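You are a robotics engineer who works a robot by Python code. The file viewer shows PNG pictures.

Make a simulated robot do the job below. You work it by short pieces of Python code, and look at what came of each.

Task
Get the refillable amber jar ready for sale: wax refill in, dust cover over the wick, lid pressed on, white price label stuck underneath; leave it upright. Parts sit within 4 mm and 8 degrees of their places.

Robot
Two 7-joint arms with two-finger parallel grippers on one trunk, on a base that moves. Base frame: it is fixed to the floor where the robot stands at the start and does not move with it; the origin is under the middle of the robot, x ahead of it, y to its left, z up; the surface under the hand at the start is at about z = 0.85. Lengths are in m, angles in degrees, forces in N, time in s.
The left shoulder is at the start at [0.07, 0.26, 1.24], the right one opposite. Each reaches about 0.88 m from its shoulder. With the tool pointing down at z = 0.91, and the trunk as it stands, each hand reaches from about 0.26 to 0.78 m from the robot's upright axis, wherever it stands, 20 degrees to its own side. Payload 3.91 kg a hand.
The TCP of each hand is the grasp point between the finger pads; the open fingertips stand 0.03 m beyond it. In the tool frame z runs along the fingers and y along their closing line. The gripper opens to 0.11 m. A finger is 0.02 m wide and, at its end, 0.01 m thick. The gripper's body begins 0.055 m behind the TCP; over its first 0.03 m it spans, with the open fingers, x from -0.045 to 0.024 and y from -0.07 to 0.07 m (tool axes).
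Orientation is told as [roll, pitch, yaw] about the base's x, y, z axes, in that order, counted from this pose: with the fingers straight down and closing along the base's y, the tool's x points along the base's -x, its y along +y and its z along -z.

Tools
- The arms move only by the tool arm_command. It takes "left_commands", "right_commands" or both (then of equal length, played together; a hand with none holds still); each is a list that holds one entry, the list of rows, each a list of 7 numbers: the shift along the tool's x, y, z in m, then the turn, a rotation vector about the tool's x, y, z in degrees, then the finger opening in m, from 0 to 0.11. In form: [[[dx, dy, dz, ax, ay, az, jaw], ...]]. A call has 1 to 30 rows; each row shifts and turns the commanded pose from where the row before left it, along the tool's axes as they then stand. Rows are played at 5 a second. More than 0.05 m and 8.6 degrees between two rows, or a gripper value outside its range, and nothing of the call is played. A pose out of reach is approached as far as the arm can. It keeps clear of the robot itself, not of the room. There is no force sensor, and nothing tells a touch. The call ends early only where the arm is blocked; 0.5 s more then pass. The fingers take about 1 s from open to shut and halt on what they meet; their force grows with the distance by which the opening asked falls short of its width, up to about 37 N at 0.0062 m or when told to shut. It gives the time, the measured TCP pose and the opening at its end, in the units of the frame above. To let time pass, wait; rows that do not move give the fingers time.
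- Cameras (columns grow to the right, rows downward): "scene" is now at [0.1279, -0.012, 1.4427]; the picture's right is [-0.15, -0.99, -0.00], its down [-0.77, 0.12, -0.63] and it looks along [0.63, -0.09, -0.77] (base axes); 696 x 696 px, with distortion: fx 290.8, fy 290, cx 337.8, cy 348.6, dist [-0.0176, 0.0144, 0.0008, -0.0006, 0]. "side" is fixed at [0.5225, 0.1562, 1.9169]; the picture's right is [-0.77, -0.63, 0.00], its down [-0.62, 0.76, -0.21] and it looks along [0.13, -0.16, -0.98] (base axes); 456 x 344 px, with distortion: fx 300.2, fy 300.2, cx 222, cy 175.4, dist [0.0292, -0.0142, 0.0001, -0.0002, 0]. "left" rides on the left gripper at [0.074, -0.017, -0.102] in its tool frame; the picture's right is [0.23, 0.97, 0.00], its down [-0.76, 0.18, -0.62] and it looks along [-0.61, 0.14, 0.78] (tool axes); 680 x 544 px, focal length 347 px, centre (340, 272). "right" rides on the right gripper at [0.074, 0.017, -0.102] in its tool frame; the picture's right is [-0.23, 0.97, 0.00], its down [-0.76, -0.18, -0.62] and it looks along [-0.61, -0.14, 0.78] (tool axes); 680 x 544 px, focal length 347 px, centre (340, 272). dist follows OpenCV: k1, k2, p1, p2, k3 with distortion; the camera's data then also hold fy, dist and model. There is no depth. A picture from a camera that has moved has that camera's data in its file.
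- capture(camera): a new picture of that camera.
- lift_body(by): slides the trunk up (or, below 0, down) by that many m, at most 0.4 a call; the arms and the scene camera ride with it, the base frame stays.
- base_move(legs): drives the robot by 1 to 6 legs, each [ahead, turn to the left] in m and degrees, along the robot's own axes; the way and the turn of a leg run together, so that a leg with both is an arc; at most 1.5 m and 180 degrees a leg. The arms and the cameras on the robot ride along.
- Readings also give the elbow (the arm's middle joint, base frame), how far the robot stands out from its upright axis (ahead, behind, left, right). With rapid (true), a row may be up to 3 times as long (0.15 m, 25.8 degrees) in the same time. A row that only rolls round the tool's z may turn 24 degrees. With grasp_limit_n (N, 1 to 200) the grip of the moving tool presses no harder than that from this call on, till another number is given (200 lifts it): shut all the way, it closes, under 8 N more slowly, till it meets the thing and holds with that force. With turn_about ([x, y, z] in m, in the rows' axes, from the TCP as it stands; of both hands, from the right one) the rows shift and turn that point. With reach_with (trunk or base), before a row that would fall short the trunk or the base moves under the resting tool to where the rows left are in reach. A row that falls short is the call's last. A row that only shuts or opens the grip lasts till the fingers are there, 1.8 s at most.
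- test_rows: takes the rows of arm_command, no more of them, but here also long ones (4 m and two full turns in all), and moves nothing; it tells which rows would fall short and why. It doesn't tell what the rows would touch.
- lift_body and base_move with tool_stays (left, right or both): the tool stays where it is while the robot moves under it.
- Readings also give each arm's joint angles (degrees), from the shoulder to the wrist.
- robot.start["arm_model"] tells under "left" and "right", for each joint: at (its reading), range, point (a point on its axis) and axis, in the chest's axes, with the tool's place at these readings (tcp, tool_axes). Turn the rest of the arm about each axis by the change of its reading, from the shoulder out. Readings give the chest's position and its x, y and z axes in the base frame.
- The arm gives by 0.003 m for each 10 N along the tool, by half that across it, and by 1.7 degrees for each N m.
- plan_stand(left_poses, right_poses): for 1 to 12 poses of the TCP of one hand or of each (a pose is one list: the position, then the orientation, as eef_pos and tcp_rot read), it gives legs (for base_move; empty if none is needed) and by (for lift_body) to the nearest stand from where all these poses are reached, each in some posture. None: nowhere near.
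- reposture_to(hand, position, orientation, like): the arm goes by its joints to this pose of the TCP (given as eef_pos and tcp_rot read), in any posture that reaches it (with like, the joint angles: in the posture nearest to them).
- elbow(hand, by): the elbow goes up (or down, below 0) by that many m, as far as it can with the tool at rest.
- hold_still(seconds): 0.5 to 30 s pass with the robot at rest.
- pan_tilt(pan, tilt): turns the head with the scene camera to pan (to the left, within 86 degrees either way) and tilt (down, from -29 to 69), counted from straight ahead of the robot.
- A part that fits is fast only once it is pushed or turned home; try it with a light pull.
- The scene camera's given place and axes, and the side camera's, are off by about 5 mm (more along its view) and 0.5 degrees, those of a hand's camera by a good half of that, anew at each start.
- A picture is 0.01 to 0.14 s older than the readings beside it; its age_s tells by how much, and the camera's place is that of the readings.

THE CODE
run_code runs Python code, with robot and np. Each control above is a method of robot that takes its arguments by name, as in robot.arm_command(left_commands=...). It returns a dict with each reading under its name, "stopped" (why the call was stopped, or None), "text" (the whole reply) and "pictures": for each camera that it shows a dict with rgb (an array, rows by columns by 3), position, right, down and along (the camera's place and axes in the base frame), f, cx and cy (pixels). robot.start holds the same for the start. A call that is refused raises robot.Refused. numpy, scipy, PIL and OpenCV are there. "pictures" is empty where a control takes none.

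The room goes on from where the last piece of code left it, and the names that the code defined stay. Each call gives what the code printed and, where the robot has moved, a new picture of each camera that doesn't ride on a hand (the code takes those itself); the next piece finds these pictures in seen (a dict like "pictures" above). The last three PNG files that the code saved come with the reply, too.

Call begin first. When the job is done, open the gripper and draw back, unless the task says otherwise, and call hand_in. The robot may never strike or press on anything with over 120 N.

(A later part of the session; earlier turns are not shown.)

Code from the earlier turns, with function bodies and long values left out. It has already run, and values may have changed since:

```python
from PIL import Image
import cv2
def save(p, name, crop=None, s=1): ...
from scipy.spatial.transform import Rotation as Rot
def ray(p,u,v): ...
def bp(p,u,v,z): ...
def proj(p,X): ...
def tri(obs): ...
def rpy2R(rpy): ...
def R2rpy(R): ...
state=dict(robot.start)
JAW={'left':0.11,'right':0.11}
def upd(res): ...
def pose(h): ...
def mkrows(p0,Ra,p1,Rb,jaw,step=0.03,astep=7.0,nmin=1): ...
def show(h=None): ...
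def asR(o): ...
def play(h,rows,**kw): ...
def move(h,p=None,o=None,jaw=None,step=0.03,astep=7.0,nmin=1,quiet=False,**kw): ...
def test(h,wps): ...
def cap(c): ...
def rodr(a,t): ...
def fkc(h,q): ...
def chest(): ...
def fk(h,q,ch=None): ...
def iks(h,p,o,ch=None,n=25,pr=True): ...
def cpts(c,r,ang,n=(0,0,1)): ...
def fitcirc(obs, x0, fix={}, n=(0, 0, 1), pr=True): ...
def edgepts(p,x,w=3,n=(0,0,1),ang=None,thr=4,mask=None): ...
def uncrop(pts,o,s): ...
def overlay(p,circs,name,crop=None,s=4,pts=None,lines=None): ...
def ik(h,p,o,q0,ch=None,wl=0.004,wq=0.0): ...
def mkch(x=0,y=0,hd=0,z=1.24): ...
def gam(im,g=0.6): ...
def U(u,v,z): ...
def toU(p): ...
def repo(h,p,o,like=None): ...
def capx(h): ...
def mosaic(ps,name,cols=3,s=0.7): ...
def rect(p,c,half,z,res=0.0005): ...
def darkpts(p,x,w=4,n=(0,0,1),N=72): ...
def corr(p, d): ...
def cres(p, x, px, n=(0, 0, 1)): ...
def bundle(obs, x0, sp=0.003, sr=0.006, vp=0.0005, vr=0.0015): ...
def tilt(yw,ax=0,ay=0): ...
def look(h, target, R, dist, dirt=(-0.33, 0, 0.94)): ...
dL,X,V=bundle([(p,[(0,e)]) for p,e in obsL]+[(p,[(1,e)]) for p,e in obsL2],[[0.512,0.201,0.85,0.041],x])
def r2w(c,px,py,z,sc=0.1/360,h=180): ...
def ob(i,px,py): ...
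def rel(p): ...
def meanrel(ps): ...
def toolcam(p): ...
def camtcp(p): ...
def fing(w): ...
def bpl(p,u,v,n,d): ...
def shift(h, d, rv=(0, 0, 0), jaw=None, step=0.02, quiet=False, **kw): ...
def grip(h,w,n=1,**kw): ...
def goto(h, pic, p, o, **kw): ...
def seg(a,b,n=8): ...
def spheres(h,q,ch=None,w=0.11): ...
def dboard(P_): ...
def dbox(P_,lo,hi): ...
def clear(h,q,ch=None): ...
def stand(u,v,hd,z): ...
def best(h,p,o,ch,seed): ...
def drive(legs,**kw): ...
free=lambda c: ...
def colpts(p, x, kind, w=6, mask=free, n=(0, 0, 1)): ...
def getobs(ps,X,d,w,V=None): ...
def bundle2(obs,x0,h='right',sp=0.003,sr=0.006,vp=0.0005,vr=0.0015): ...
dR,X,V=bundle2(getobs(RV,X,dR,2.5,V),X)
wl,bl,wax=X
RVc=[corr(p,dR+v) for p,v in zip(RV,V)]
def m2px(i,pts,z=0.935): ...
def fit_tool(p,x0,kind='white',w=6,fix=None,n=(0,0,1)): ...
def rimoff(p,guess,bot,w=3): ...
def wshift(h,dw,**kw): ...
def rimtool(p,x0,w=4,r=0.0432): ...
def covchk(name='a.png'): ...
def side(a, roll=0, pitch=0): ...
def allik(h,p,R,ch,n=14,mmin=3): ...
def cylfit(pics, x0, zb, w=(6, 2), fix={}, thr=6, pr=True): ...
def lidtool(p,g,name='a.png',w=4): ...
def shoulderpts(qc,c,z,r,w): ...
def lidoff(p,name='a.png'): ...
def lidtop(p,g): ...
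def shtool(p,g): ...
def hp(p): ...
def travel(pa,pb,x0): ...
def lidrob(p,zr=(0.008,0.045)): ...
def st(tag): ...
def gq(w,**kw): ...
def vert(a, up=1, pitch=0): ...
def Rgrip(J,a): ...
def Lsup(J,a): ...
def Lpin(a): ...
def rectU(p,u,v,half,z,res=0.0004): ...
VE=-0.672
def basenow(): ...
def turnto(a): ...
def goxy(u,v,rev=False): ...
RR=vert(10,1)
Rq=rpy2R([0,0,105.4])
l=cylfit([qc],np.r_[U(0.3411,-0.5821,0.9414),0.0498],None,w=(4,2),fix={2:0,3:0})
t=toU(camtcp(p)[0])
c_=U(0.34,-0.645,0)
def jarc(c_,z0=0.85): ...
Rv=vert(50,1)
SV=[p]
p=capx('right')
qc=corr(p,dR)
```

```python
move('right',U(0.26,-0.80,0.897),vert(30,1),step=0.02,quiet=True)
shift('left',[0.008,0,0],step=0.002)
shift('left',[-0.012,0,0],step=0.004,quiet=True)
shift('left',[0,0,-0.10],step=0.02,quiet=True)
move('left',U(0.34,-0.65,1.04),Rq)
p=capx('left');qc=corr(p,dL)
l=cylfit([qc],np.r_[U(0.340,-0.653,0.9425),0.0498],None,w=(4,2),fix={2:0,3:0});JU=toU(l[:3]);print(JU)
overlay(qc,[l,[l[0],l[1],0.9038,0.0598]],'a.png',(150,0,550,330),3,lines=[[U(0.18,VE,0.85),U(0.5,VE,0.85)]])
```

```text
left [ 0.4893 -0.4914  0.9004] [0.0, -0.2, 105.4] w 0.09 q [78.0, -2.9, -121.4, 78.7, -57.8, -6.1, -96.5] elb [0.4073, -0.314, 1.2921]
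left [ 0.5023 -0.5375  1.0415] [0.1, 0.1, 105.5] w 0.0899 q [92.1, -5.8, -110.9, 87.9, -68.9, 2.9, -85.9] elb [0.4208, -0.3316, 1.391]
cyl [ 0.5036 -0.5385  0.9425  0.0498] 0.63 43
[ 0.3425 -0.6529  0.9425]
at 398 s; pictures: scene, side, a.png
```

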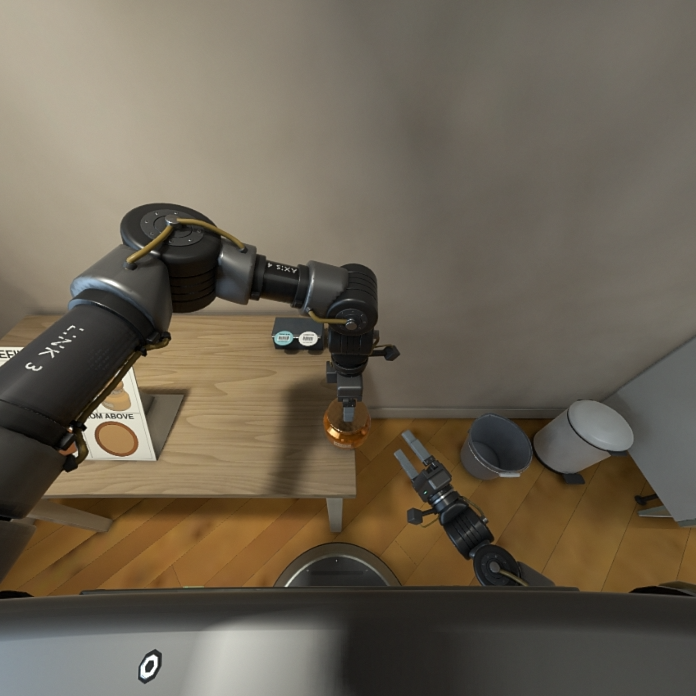

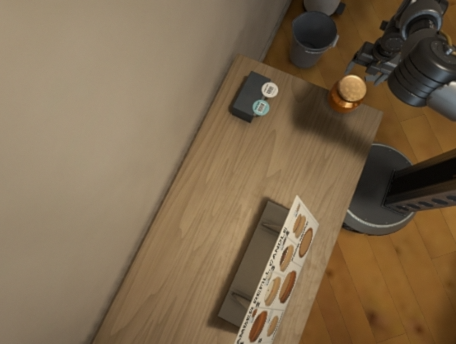

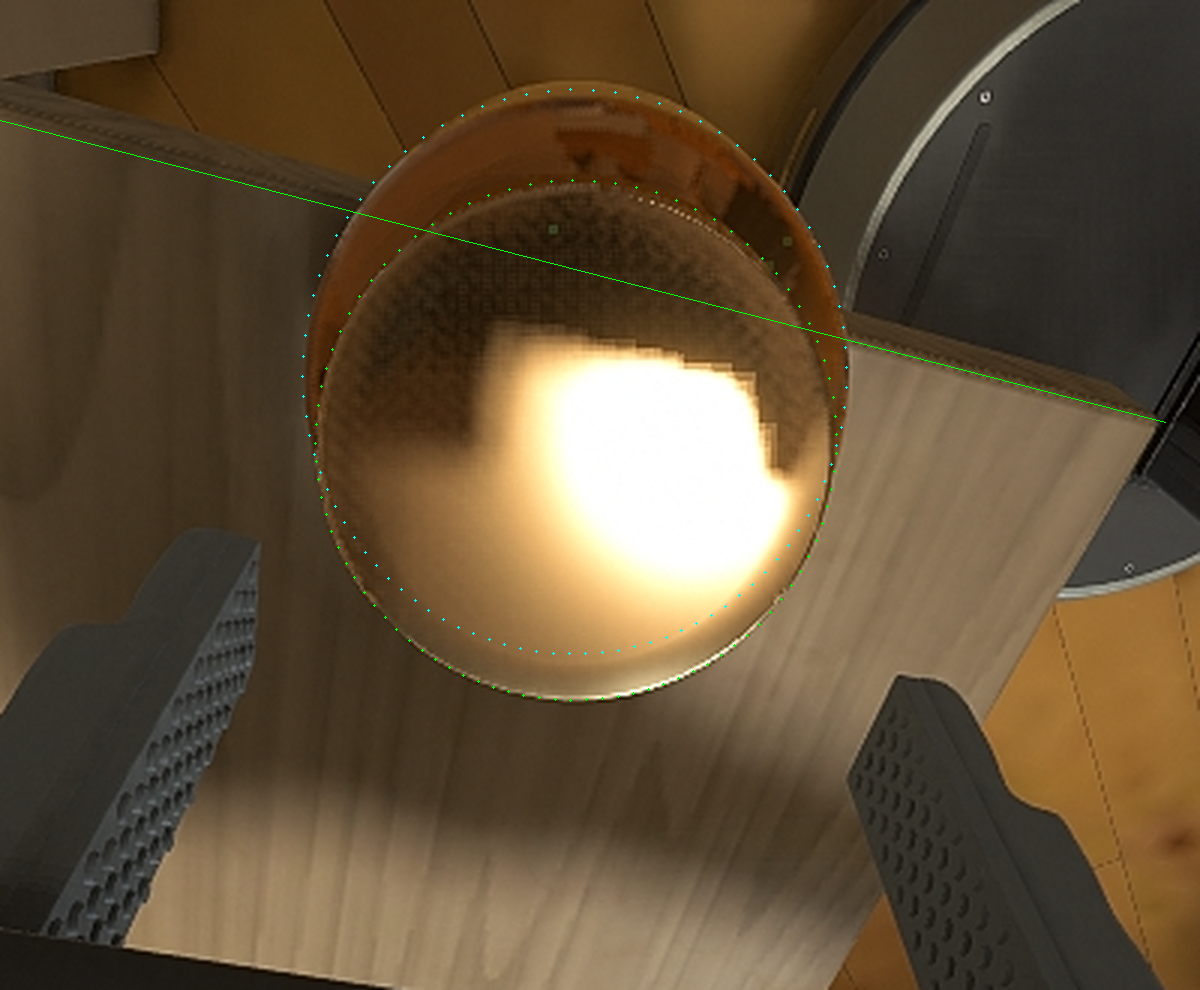

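```python
move('left',U(0.34,-0.68,1.09),Rq,quiet=True)
JU=np.array([0.3415,-0.6522,0.8975])
G=U(*JU)+RR@[-0.0425,0,-0.008]
test('right',[(G+RR@[-0.04,0,-0.05],RR),(G,RR),(G+[0,0,0.06],RR)])
move('right',G+RR@[-0.04,0,-0.05],RR,step=0.02,quiet=True)
move('right',G+RR@[-0.015,0,-0.012],RR,step=0.008)
def both(zoff=0,J=None):
    p=capx('right');qc=corr(p,dR);qc['rgb']=np.array(gam(Image.fromarray(qc['rgb']),0.7));t,R=camtcp(p)
    J_=U(*JU) if J is None else J
    print('jar in right tool',R.T@(J_-t),'tcp',toU(t),R2rpy(R))
    overlay(qc,jarc(J_,0.85+zoff),'a.png',None,1.7,lines=[[U(0.2,VE,0.85),U(0.7,VE,0.85)]])
    p2=capx('left');qc=corr(p2,dL);qc['rgb']=np.array(gam(Image.fromarray(qc['rgb']),0.7))
    overlay(qc,jarc(J_,0.85+zoff)[:1],'b.png',(200,0,560,300),3,lines=[[t+R@v for v in f] for f in fing(state['right_gripper_width'])[:1]])
    return p,p2
pr_,pl_=both()
```

```text
every row is in reach
right [ 0.5088 -0.5986  0.8985] [90.0, -0.2, -64.7] w 0.11 q [-7.4, 6.6, -44.3, 83.9, 35.7, 13.3, 98.8] elb [0.1604, -0.8969, 1.012]
jar in right tool [ 0.0562 -0.0015  0.0198] tcp [ 0.3316 -0.711   0.899 ] [ 90.0597  -0.0681 -64.7321]
at 402 s; pictures: scene, side, a.png, b.png
```

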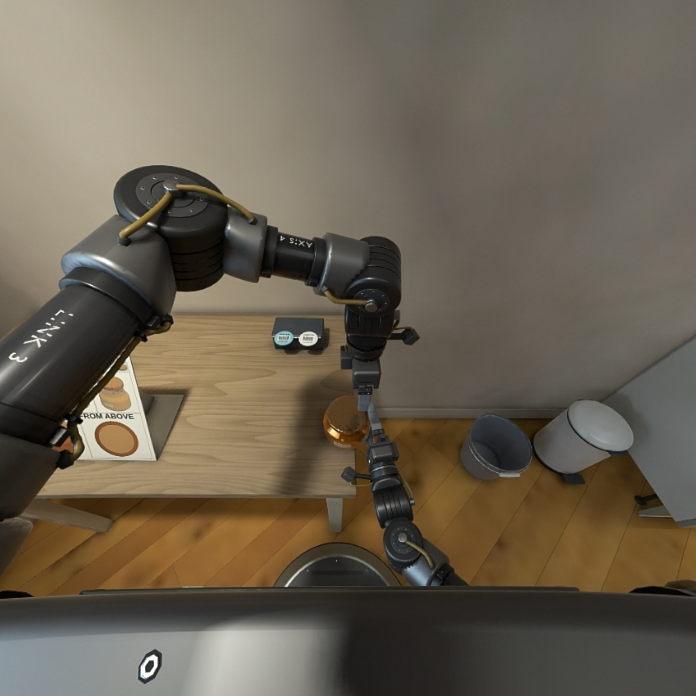

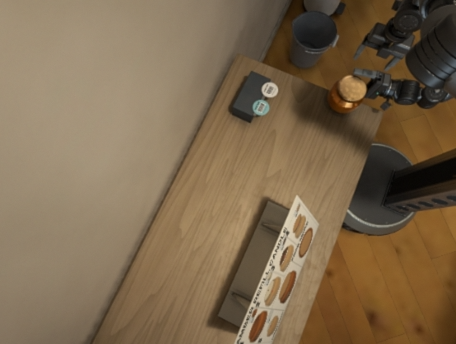

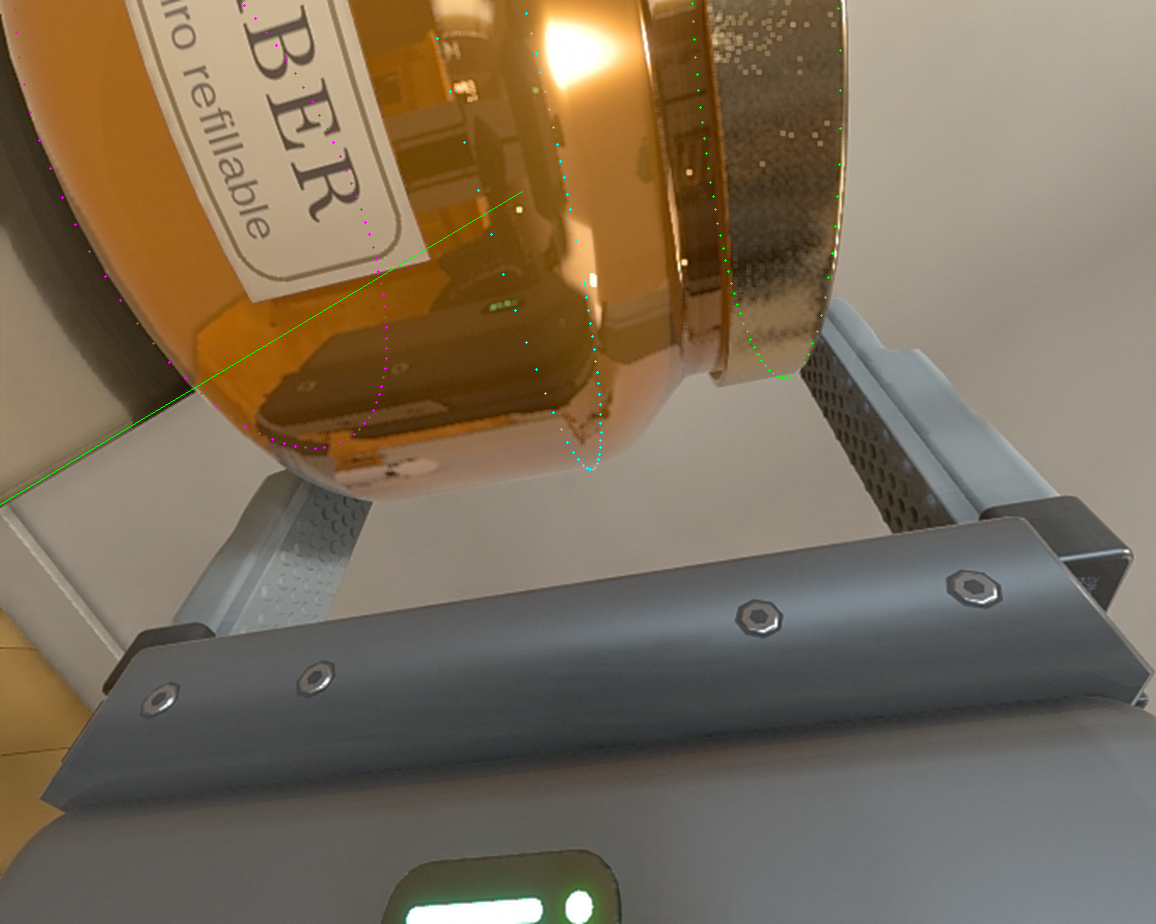

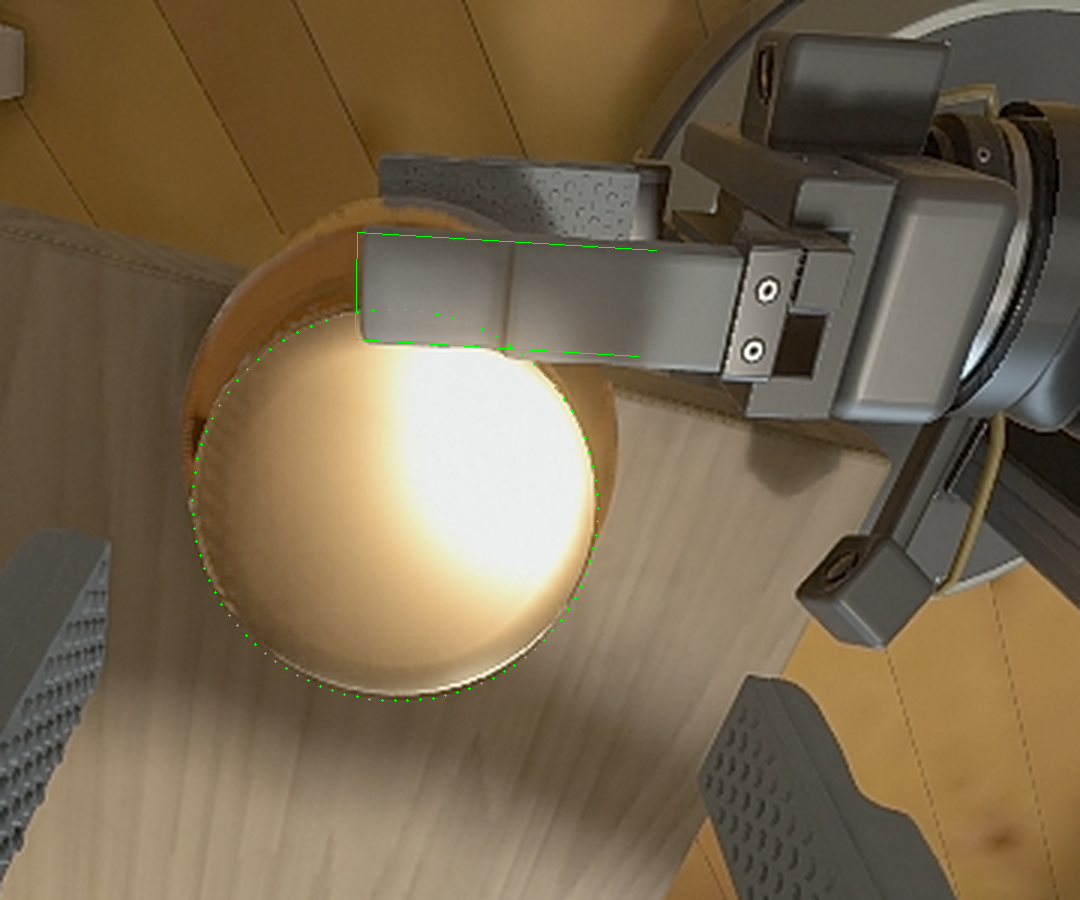

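```python
JU=np.array([0.3415,-0.6533,0.8975])
shift('right',[0.0125,-0.001,0.0115],step=0.003)
pr_,pl_=both()
```

```text
right [ 0.5133 -0.5812  0.8964] [89.9, -0.2, -64.7] w 0.11 q [-5.9, 4.3, -44.3, 81.3, 35.5, 13.7, 98.3] elb [0.1675, -0.877, 1.0098]
jar in right tool [0.0424 0.0005 0.0094] tcp [ 0.3395 -0.6967  0.897 ] [ 90.0143   0.0079 -64.7521]
at 403 s; pictures: scene, side, a.png, b.png
```

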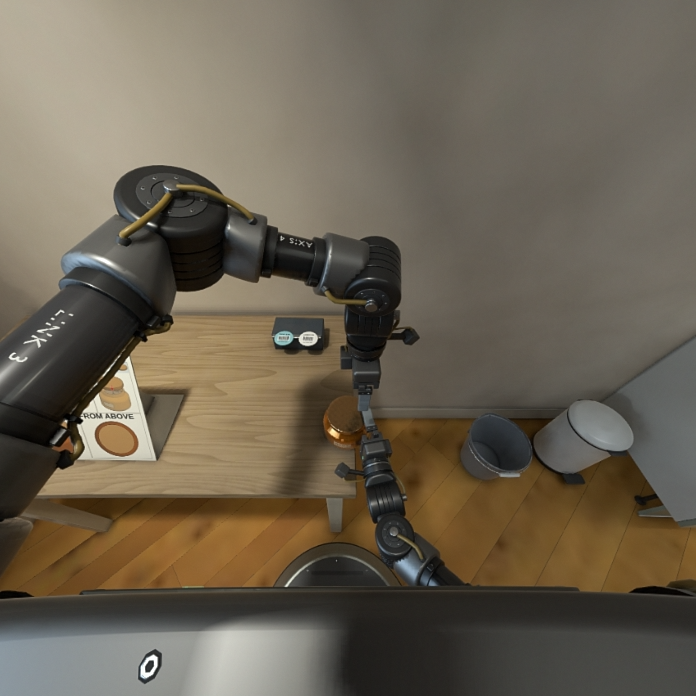

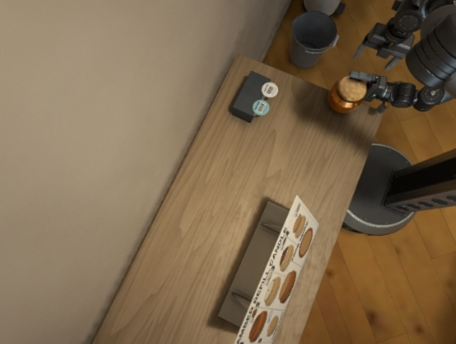

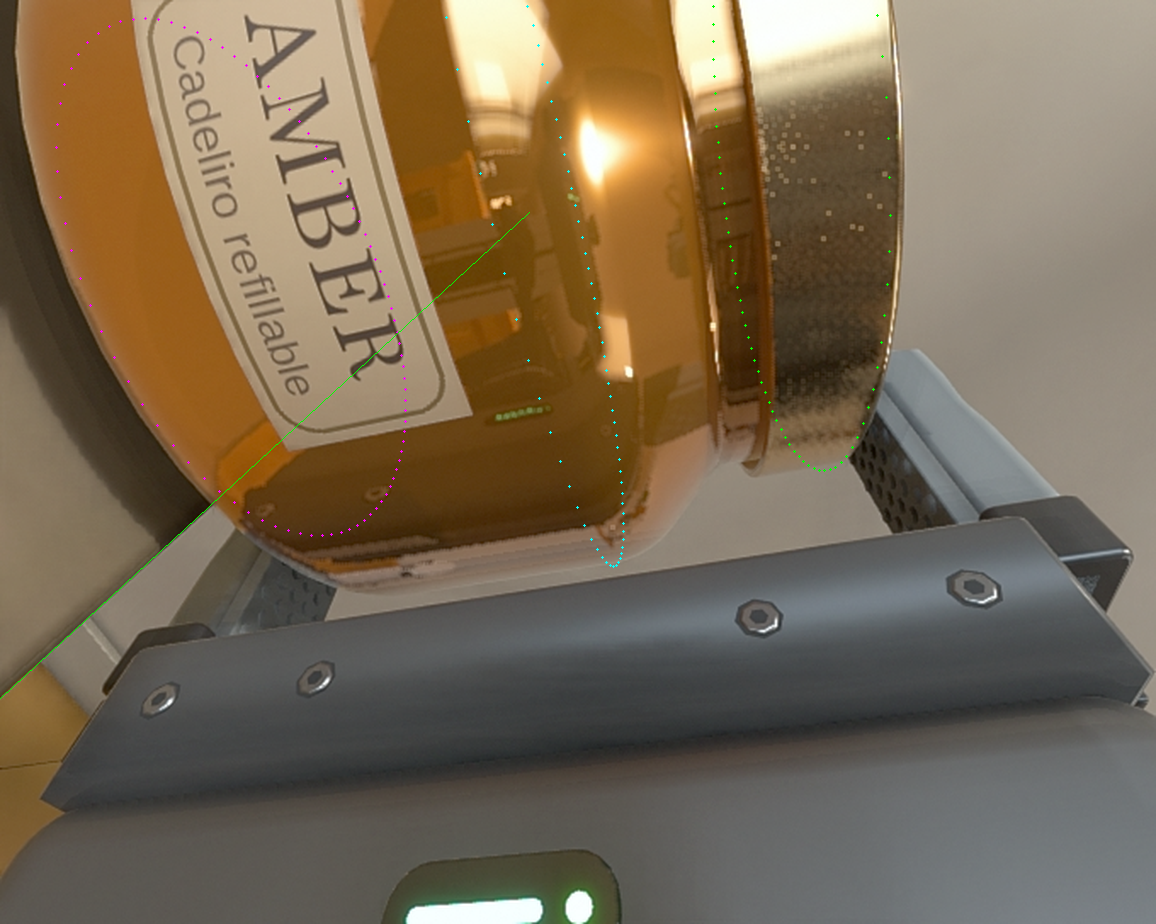

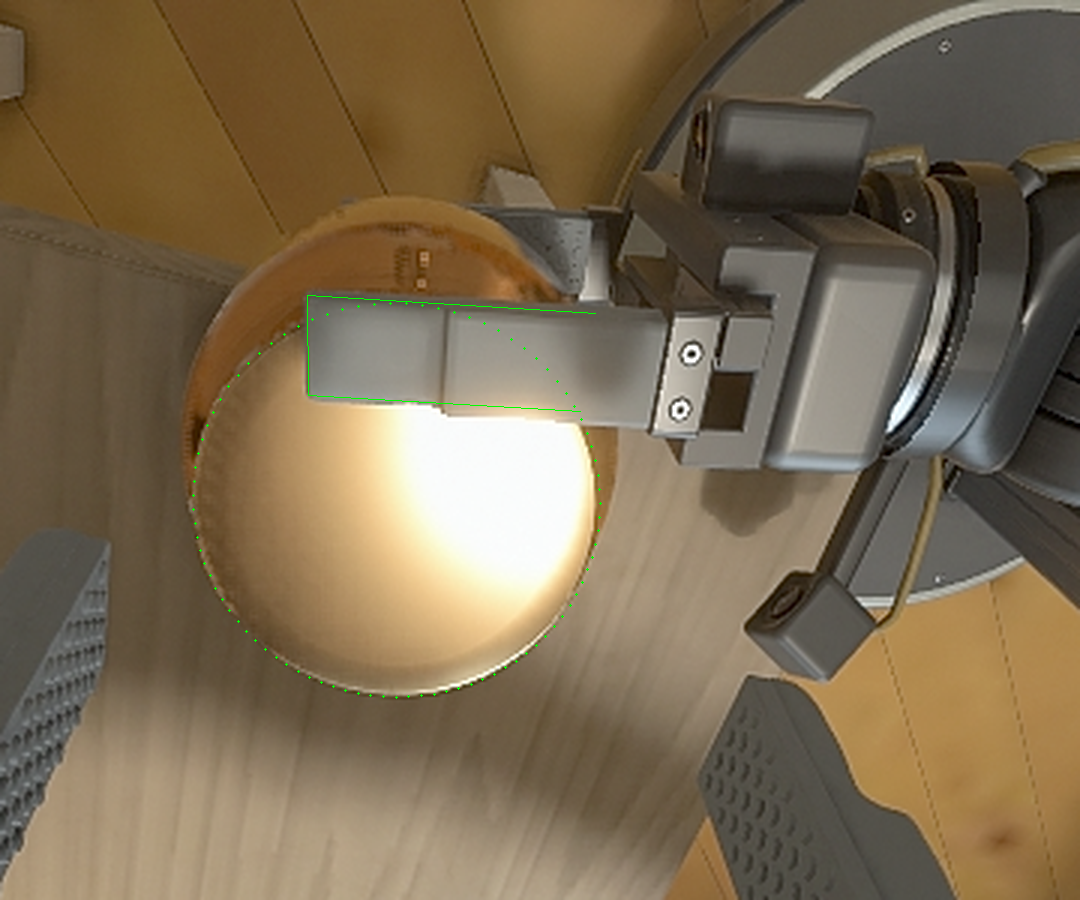

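```python
grip('right',0.101,grasp_limit_n=200);grip('right',0.097);pA=capx('right')
grip('right',0.093);grip('right',0.075)
pB=capx('right')
z0=camtcp(pB)[0][2]
wshift('right',[0,0,0.007],step=0.001)
upd(robot.hold_still(seconds=2))
pC=capx('right');print(camtcp(pC)[0][2]-z0,R2rpy(camtcp(pB)[1]),R2rpy(camtcp(pC)[1]))
def shiftpx(a,b,box):
    A=cv2.cvtColor(a['rgb'],cv2.COLOR_RGB2GRAY).astype(np.float32);B=cv2.cvtColor(b['rgb'],cv2.COLOR_RGB2GRAY).astype(np.float32)
    x0,y0,x1,y1=box;M=np.array([[1,0,x0],[0,1,y0]],np.float32)
    _,M=cv2.findTransformECC(A[y0:y1,x0:x1],B,M,cv2.MOTION_EUCLIDEAN,(3,200,1e-6),None,3)
    c=np.array([(x1-x0)/2,(y1-y0)/2,1]);return (M@c-c[:2]-[x0,y0]).round(2),round(float(np.degrees(np.arctan2(M[1,0],M[0,0]))),2)
box=(135,60,215,190)
print(shiftpx(pA,pB,box),shiftpx(pB,pC,box))
mosaic([pA,pB,pC],'a.png',3,0.7)
```

```text
right [ 0.5136 -0.5815  0.8962] [89.8, -0.1, -64.1] w 0.1012 q [-5.8, 4.7, -44.4, 81.4, 35.1, 13.6, 98.5] elb [0.1635, -0.8801, 1.0095]
right [ 0.5128 -0.5823  0.897 ] [89.9, -0.1, -64.1] w 0.0971 q [-5.8, 4.8, -44.4, 81.6, 35.0, 13.4, 98.4] elb [0.1635, -0.8801, 1.0095]
right [ 0.5141 -0.5826  0.8968] [90.0, -0.1, -64.8] w 0.094 q [-5.9, 4.3, -44.2, 81.2, 35.4, 13.7, 98.2] elb [0.164, -0.8811, 1.0057]
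right [ 0.5146 -0.5839  0.8978] [90.0, -0.1, -64.2] w 0.0931 q [-5.9, 4.8, -44.3, 81.5, 35.0, 13.7, 98.5] elb [0.1638, -0.8833, 1.006]
right [ 0.5133 -0.5822  0.9038] [89.8, -0.7, -64.2] w 0.0931 q [-6.1, 5.2, -44.5, 83.2, 35.0, 12.3, 97.3] elb [0.1653, -0.8845, 1.0098]
0.005428003904748291 [ 90.045   -0.0721 -64.2629] [ 89.7872  -0.6064 -64.3314]
(array([ 6.4 , -1.91]), 0.22) (array([-0.2 ,  0.02]), -0.01)
at 415 s; pictures: scene, side, a.png
```

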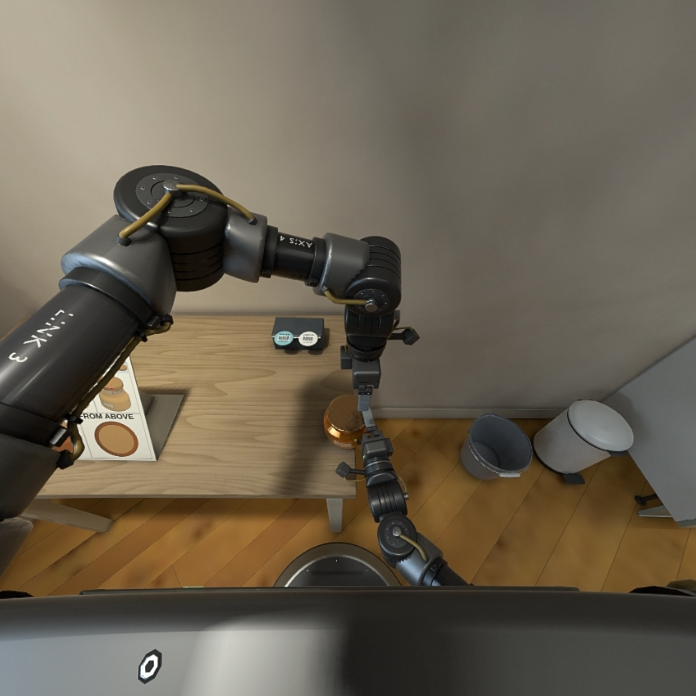

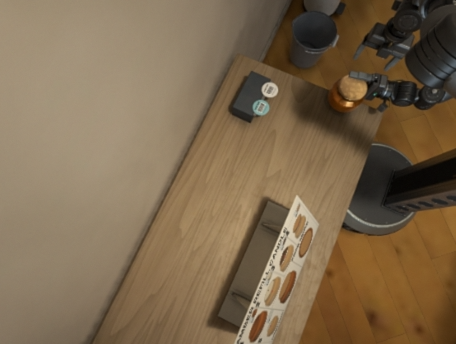

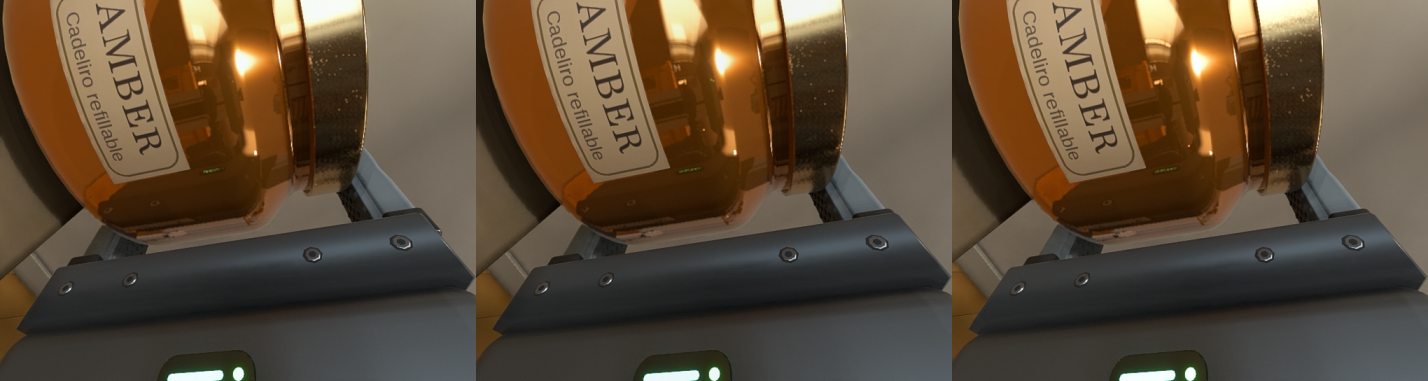

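```python
wshift('right',[0,0,-0.007],step=0.001)
move('left',U(0.40,-0.48,1.15),Rq)
RL=vert(-15,1);pp=U(0.46,-0.49,1.08)
q0=np.array(state['left_joint angles']);q1,e,m=ik('left',pp,RL,[35,10,-75,70,42,-5,-40]);print(q1.round(),e,m)
for s in np.linspace(0,1,7):
    q=q0+(q1-q0)*s;t,R,pts=fk('left',q);print(toU(t).round(2),toU(pts[3]).round(2),{k:float(v) for k,v in clear('left',q).items()})
```

```text
right [ 0.5134 -0.5817  0.8968] [90.0, 0.0, -64.2] w 0.0931 q [-5.9, 4.5, -44.1, 81.3, 34.9, 13.8, 98.3] elb [0.1687, -0.882, 1.0081]
left [ 0.5123 -0.3579  1.1505] [0.0, -0.2, 104.9] w 0.0899 q [106.5, 18.4, -111.3, 100.1, -71.9, 12.6, -99.5] elb [0.3625, -0.1819, 1.4843]
[ 16.  24. -52. 107.  34. -22. -72.] 1.9400054484830844e-06 37.053371207001746
[ 0.4  -0.48  1.15] [ 0.3  -0.27  1.48] {'board': 0.282, 'wall': 0.305, 'table': 0.35}
[ 0.37 -0.6   1.1 ] [ 0.31 -0.27  1.39] {'board': 0.232, 'wall': 0.333, 'table': 0.287}
[ 0.34 -0.7   1.11] [ 0.3  -0.26  1.3 ] {'board': 0.157, 'wall': 0.358, 'table': 0.262}
[ 0.36 -0.74  1.15] [ 0.27 -0.26  1.22] {'board': 0.118, 'wall': 0.359, 'table': 0.254}
[ 0.4  -0.71  1.17] [ 0.21 -0.25  1.14] {'board': 0.125, 'wall': 0.341, 'table': 0.225}
[ 0.45 -0.62  1.15] [ 0.14 -0.24  1.09] {'board': 0.154, 'wall': 0.345, 'table': 0.171}
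[ 0.46 -0.49  1.08] [ 0.06 -0.23  1.05] {'board': 0.178, 'wall': 0.378, 'table': 0.144}
at 422 s; pictures: scene, side
```

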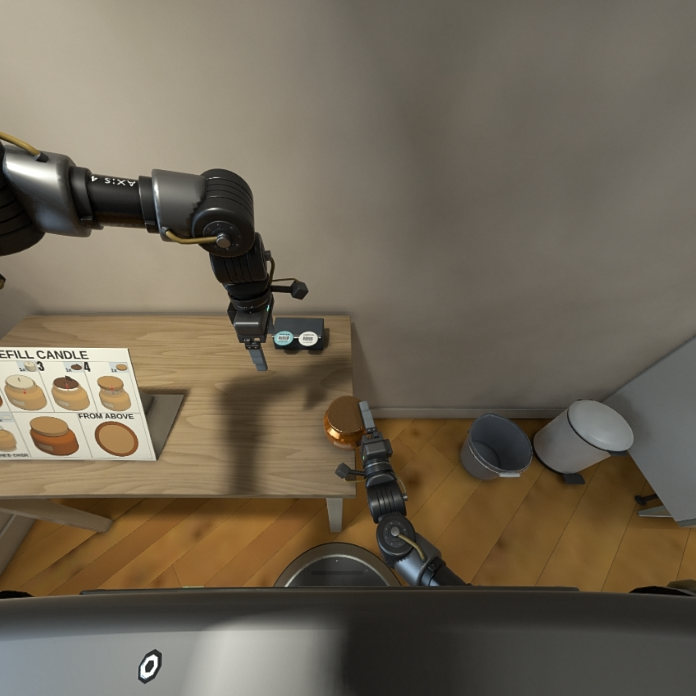

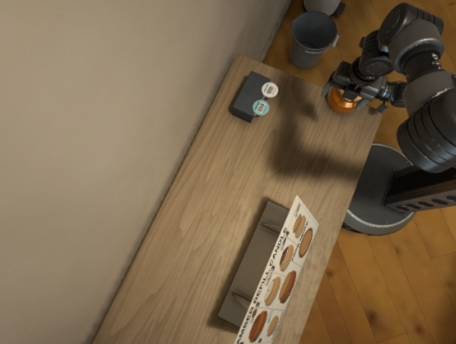

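```python
pp=U(0.46,-0.49,1.12);q1,e,m=ik('left',pp,RL,q1)
res=repo('left',pp,RL,q1)
print(shiftpx(pB,capx('right'),box));show('right')
wu=toU(wl[:3])
ims=[np.array(gam(Image.fromarray(rectU(p,wu[0],wu[1]+0.02,0.06,0.9249,0.00025)),0.7)) for p in (RVc[0],RVc[2],RVc[1])]
for im in ims: im[240,::8]=(0,255,0)
mosaic(ims,'a.png',3,1.0)
```

```text
left [ 0.5737 -0.3496  1.1195] [89.9, -0.1, -89.7] w 0.0899 q [93.0, 4.7, -147.1, 111.3, -62.5, -106.5, 117.1] elb [0.4061, -0.2519, 1.377]
(array([-0.11,  0.03]), -0.03)
right [ 0.5133 -0.582   0.896 ] [89.9, 0.0, -64.1] w 0.0931 q [-5.8, 5.0, -44.8, 82.1, 35.5, 13.0, 98.4] elb [0.1661, -0.8826, 1.0059]
at 430 s; pictures: scene, side, a.png
```

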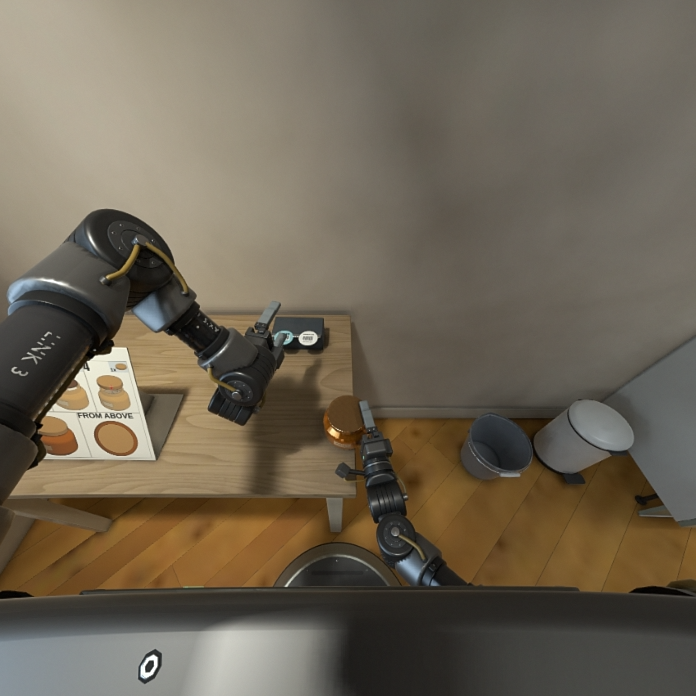

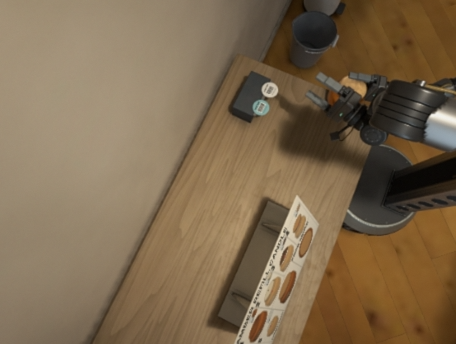

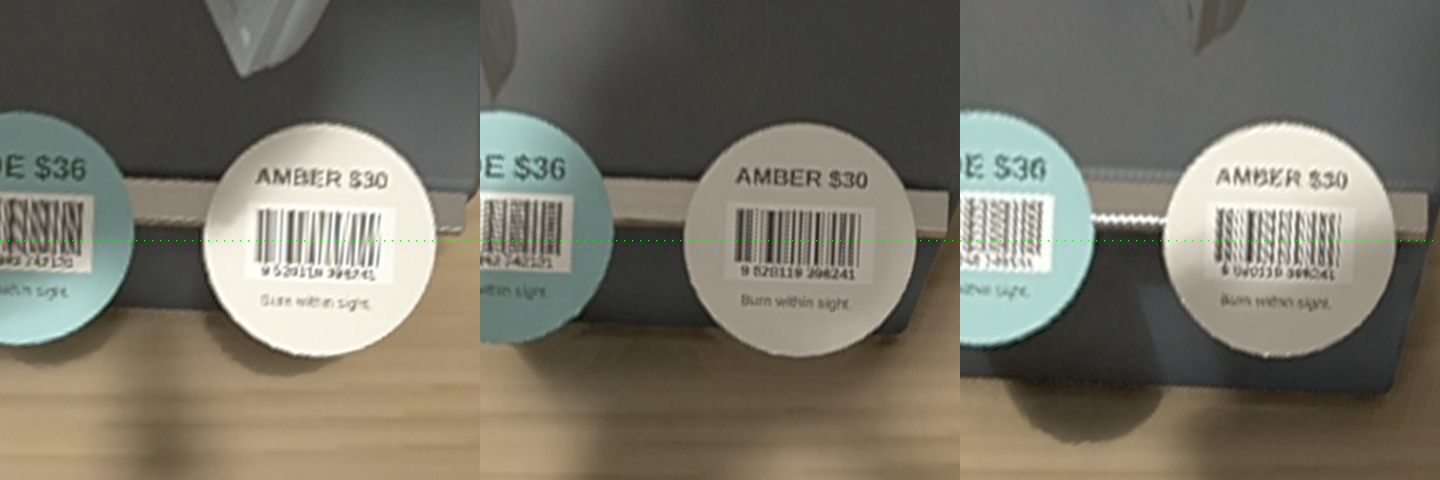

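```python
def selfmotion(h,q0,n=60,sgn=1,stepd=4):
    q=np.array(q0,float);p0,R0_,_,_=fkc(h,q);prev=None;out=[]
    for i in range(n):
        pp_,R,pts,axs=fkc(h,q);J=np.vstack([np.cross(axs,pp_-pts).T,0.3*axs.T]);v=np.linalg.svd(J)[2][-1]
        if prev is None:
            dz=fkc(h,q+v)[2][3][2]-pts[3][2];v=v*np.sign(dz)*sgn
        elif v@prev<0: v=-v
        prev=v;q=q+v*stepd
        for k in range(3):
            pp_,R,pts,axs=fkc(h,q);J=np.vstack([np.cross(axs,pp_-pts).T,0.3*axs.T]);e=np.r_[p0-pp_,0.3*Rot.from_matrix(R0_@R.T).as_rotvec()];q=q+np.degrees(np.linalg.pinv(J)@e)
        out.append(q.copy())
    return out
for q in selfmotion('left',state['left_joint angles'],100,-1)[::7]:
    print(q.round(),toU(fk('left',q)[2][3]).round(2),{k:float(v) for k,v in clear('left',q).items()})
```

```text
[  92.    6. -145.  111.  -66. -107.  118.] [ 0.32 -0.35  1.37] {'board': 0.179, 'wall': 0.379, 'table': 0.184}
[  85.   12. -132.  109.  -86. -111.  124.] [ 0.32 -0.31  1.33] {'board': 0.179, 'wall': 0.379, 'table': 0.184}
[  75.   17. -115.  106. -105. -117.  127.] [ 0.3  -0.28  1.28] {'board': 0.148, 'wall': 0.379, 'table': 0.184}
[  64.   20.  -97.  104. -121. -125.  126.] [ 0.27 -0.26  1.22] {'board': 0.12, 'wall': 0.379, 'table': 0.184}
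[  53.   20.  -78.  102. -135. -132.  122.] [ 0.24 -0.26  1.17] {'board': 0.121, 'wall': 0.379, 'table': 0.184}
[  42.   17.  -58.  100. -149. -138.  115.] [ 0.2  -0.28  1.12] {'board': 0.137, 'wall': 0.379, 'table': 0.184}
[  33.    9.  -39.   99. -162. -143.  107.] [ 0.17 -0.32  1.08] {'board': 0.168, 'wall': 0.379, 'table': 0.163}
[  27.   -1.  -20.   98. -176. -146.   96.] [ 0.14 -0.38  1.06] {'board': 0.179, 'wall': 0.379, 'table': 0.145}
[  25.  -12.   -2.   98. -189. -145.   85.] [ 0.13 -0.44  1.06] {'board': 0.179, 'wall': 0.379, 'table': 0.148}
[  27.  -23.   17.   99. -203. -142.   75.] [ 0.13 -0.51  1.09] {'board': 0.179, 'wall': 0.379, 'table': 0.17}
[  32.  -33.   36.  101. -216. -136.   67.] [ 0.14 -0.56  1.12] {'board': 0.179, 'wall': 0.379, 'table': 0.184}
[  42.  -40.   57.  102. -229. -130.   62.] [ 0.16 -0.59  1.17] {'board': 0.179, 'wall': 0.379, 'table': 0.184}
[  54.  -43.   77.  104. -241. -123.   59.] [ 0.19 -0.6   1.22] {'board': 0.179, 'wall': 0.379, 'table': 0.184}
[  66.  -44.   98.  106. -254. -118.   58.] [ 0.21 -0.6   1.26] {'board': 0.179, 'wall': 0.379, 'table': 0.184}
[  78.  -42.  117.  108. -270. -112.   60.] [ 0.23 -0.6   1.31] {'board': 0.179, 'wall': 0.379, 'table': 0.184}
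at 430 s; pictures: none, as the robot has not moved
```

```python
q0=np.array(state['left_joint angles']);print(q1.round())
def armdist(qL,qR,extra=None):
    A=spheres('left',qL);B=spheres('right',qR)
    if extra is not None: B=np.vstack([B,extra])
    return (np.linalg.norm(A[:,None,:3]-B[None,:,:3],axis=2)-A[:,None,3]-B[None,:,3]).min().round(3)
jarS=np.r_[U(*JU),0.07][None]
for s in np.linspace(0,1,9):
    q=q0+(q1-q0)*s;t,R,pts=fk('left',q);print(round(s,2),toU(t).round(2),toU(pts[3]).round(2),{k:float(v) for k,v in clear('left',q).items()},armdist(q,state['right_joint angles'],jarS))
```

```text
[ 19.  26. -53. 113.  35. -29. -73.]
0.0 [ 0.46 -0.49  1.12] [ 0.32 -0.35  1.38] {'board': 0.179, 'wall': 0.379, 'table': 0.184} 0.144
0.12 [ 0.42 -0.53  1.05] [ 0.32 -0.34  1.32] {'board': 0.205, 'wall': 0.402, 'table': 0.133} 0.076
0.25 [ 0.37 -0.58  1.  ] [ 0.3  -0.33  1.27] {'board': 0.164, 'wall': 0.417, 'table': 0.109} 0.041
0.38 [ 0.33 -0.63  0.98] [ 0.28 -0.31  1.22] {'board': 0.138, 'wall': 0.44, 'table': 0.112} 0.028
0.5 [ 0.32 -0.68  1.  ] [ 0.25 -0.3   1.17] {'board': 0.13, 'wall': 0.454, 'table': 0.132} 0.033
0.62 [ 0.34 -0.7   1.03] [ 0.21 -0.28  1.13] {'board': 0.132, 'wall': 0.439, 'table': 0.157} 0.043
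0.75 [ 0.38 -0.68  1.07] [ 0.17 -0.26  1.1 ] {'board': 0.142, 'wall': 0.412, 'table': 0.176} 0.067
0.88 [ 0.43 -0.61  1.1 ] [ 0.13 -0.24  1.08] {'board': 0.163, 'wall': 0.389, 'table': 0.16} 0.083
1.0 [ 0.46 -0.49  1.12] [ 0.08 -0.22  1.06] {'board': 0.178, 'wall': 0.38, 'table': 0.161} 0.143
at 430 s; pictures: none, as the robot has not moved
```

```python
stg=[];qp=q0.copy()
for s in (0.15,0.3,0.45,0.6,0.8,1.0):
    q=q0+(q1-q0)*s;t,R,_=fk('left',q);tu=toU(t);pp=U(max(tu[0],0.40),max(tu[1],-0.58),1.15 if s<1 else 1.12)
    qn,e,m=ik('left',pp,R,q,wq=0.0001)
    dmin=min(armdist(qp+(qn-qp)*k,state['right_joint angles'],jarS) for k in np.linspace(0,1,5))
    print(s,qn.round(),round(e,4),round(m),toU(fk('left',qn)[2][3]).round(2),{k:float(v) for k,v in clear('left',qn).items()},dmin);stg.append((pp,R,qn));qp=qn
```

```text
0.15 [  80.   25. -108.  127.  -33.  -94.   47.] 0.0007 17 [ 0.29 -0.23  1.32] {'board': 0.163, 'wall': 0.411, 'table': 0.242} 0.122
0.3 [ 35.  15. -53. 125.  -5. -93. -34.] 0.0015 19 [ 0.17 -0.29  1.09] {'board': 0.151, 'wall': 0.395, 'table': 0.172} 0.151
0.45 [  93.   22. -104.  124.  -55.  -48.   76.] 0.0005 20 [ 0.31 -0.25  1.4 ] {'board': 0.236, 'wall': 0.375, 'table': 0.287} 0.17
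0.6 [ 75.  34. -88. 124. -38. -44.  43.] 0.0004 20 [ 0.26 -0.18  1.3 ] {'board': 0.163, 'wall': 0.373, 'table': 0.279} 0.185
0.8 [ 42.  35. -69. 125.   2. -49. -17.] 0.0002 19 [ 0.17 -0.17  1.15] {'board': 0.15, 'wall': 0.401, 'table': 0.23} 0.155
1.0 [ 19.  26. -52. 113.  35. -29. -73.] 0.0 31 [ 0.08 -0.22  1.06] {'board': 0.178, 'wall': 0.38, 'table': 0.161} 0.14
at 430 s; pictures: none, as the robot has not moved
```

```python
def hopchk(qa,qb):
    T=np.array([fk('left',qa+(qb-qa)*k)[0] for k in np.linspace(0,1,11)]);d=T[-1]-T[0]
    dev=max(np.linalg.norm(t-T[0]-d*np.clip((t-T[0])@d/(d@d+1e-9),0,1)) for t in T)
    dm=min(armdist(qa+(qb-qa)*k,state['right_joint angles'],jarS) for k in np.linspace(0,1,11))
    print('dev',round(dev,3),'sink',round(min(T[0,2],T[-1,2])-T[:,2].min(),3),'dist',dm);return dm
for pp,R,qn in stg[2:]:
    if hopchk(np.array(state['left_joint angles']),qn)<0.08: break
    res=repo('left',pp,R,qn)
    if res is None or res['stopped'] or np.abs(np.array(state['left_joint angles'])-qn).max()>35: print('differs');break
print(shiftpx(pB,capx('right'),box))
```

```text
dev 0.026 sink 0.018 dist 0.133
left [ 0.5382 -0.4527  1.1499] [46.8, -13.1, -93.5] w 0.0899 q [91.4, 22.4, -101.3, 123.7, -57.7, -48.9, 76.6] elb [0.3612, -0.156, 1.39]
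dev 0.01 sink 0.004 dist 0.185
left [ 0.5406 -0.4542  1.1505] [51.9, -21.7, -102.7] w 0.0899 q [73.6, 34.5, -86.1, 123.5, -38.4, -44.6, 42.3] elb [0.2981, -0.101, 1.2983]
dev 0.028 sink 0.0 dist 0.159
left [ 0.5391 -0.453   1.1505] [72.7, -19.2, -107.6] w 0.0899 q [47.7, 36.6, -77.8, 125.0, 8.3, -48.7, -15.4] elb [0.2268, -0.108, 1.1742]
dev 0.024 sink 0.0 dist 0.142
left [ 0.5717 -0.3491  1.1201] [89.9, -0.1, -89.5] w 0.0899 q [93.0, 4.8, -147.3, 111.5, -61.6, -106.7, 116.4] elb [0.408, -0.2513, 1.3811]
differs
(array([-0.1 ,  0.03]), -0.03)
at 442 s; pictures: scene, side
```

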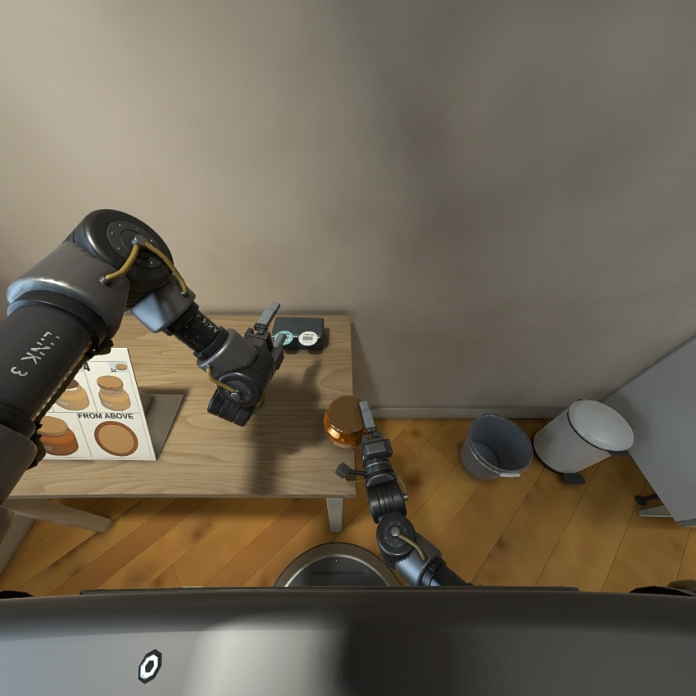

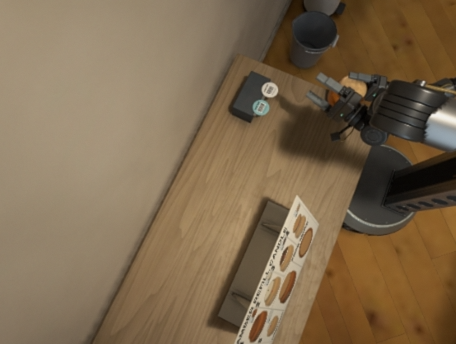

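```python
for pp,R,qn in stg[2:5]:
    if hopchk(np.array(state['left_joint angles']),qn)<0.08: break
    res=repo('left',pp,R,qn)
    if res is None or res['stopped'] or np.abs(np.array(state['left_joint angles'])-qn).max()>35: print('differs');break
test('left',[(U(0.46,-0.50,1.10),vert(-15,1))])
test('left',[(U(0.46,-0.52,1.08),vert(-15,1,-6)),(U(0.52,-0.52,0.96),vert(-10,1,-6)),(U(0.575,-0.535,0.928),vert(-10,1,-6))])
```

```text
dev 0.026 sink 0.018 dist 0.133
left [ 0.5398 -0.454   1.1497] [46.7, -13.3, -93.4] w 0.0899 q [91.7, 22.4, -102.2, 123.6, -56.5, -49.0, 76.5] elb [0.3626, -0.1615, 1.3956]
dev 0.01 sink 0.004 dist 0.187
left [ 0.5401 -0.4542  1.1499] [52.0, -21.7, -102.9] w 0.0899 q [74.1, 34.5, -86.2, 123.6, -38.5, -44.4, 42.7] elb [0.3012, -0.1016, 1.2973]
dev 0.028 sink 0.0 dist 0.157
left [ 0.54   -0.4533  1.1497] [72.5, -19.3, -107.8] w 0.0899 q [48.2, 36.7, -77.7, 125.2, 7.1, -48.7, -14.2] elb [0.2264, -0.1095, 1.1777]
every row is in reach
every row is in reach
at 451 s; pictures: scene, side
```

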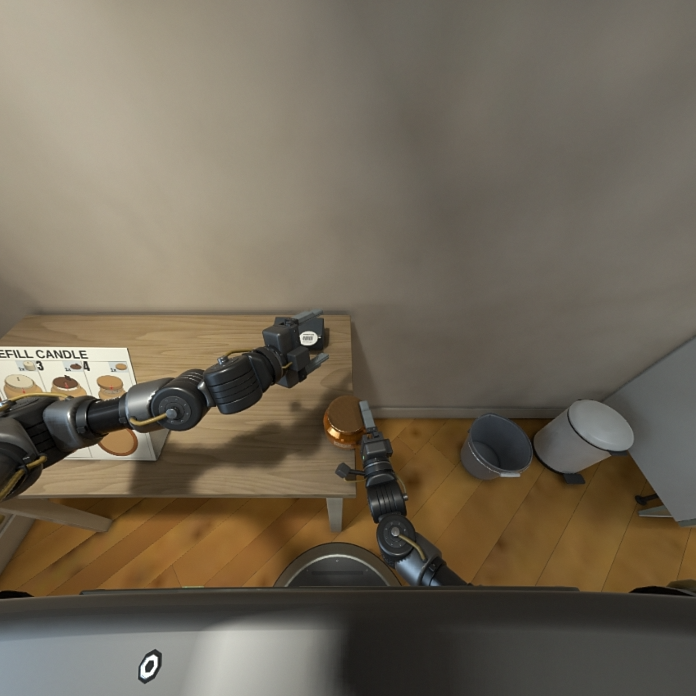

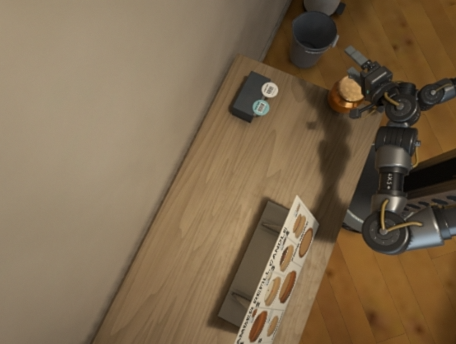

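```python
def lchk():
    q=np.array(state['left_joint angles']);print('   ',{k:float(v) for k,v in clear('left',q).items()},'arm/jar',armdist(q,state['right_joint angles'],jarS),'elbU',toU(state['left_elbow']).round(2))
RLp=vert(-8,1,-5)
move('left',U(0.47,-0.52,1.09),RLp,step=0.02,astep=5,jaw=0.04);lchk()
move('left',U(0.50,-0.524,1.0),RLp,step=0.02);lchk()
move('left',U(0.51,-0.526,0.955),RLp,step=0.015);lchk()
p=capx('left');qc=corr(p,dL);qc['rgb']=np.array(gam(Image.fromarray(qc['rgb']),0.7))
overlay(qc,[wl,bl],'a.png',None,1.8)
```

```text
left [ 0.5907 -0.3781  1.0917] [85.1, 0.2, -82.4] w 0.0399 q [31.2, 21.4, -74.9, 104.9, 60.6, -38.0, -75.7] elb [0.2034, -0.2087, 1.0824]
    {'board': 0.158, 'wall': 0.366, 'table': 0.162} arm/jar 0.102 elbU [ 0.14 -0.26  1.08]
left [ 0.6197 -0.3704  0.9982] [85.3, -0.4, -82.4] w 0.0399 q [29.9, 17.8, -76.1, 82.9, 53.1, -25.6, -58.1] elb [0.2036, -0.2313, 1.0719]
    {'board': 0.166, 'wall': 0.335, 'table': 0.07} arm/jar 0.056 elbU [ 0.13 -0.28  1.07]
left [ 0.6318 -0.3715  0.955 ] [84.8, -0.2, -82.4] w 0.0399 q [29.1, 14.0, -75.5, 71.5, 50.6, -19.8, -52.7] elb [0.2116, -0.2573, 1.0638]
    {'board': 0.176, 'wall': 0.324, 'table': 0.029} arm/jar 0.047 elbU [ 0.14 -0.3   1.06]
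at 458 s; pictures: scene, side, a.png
```

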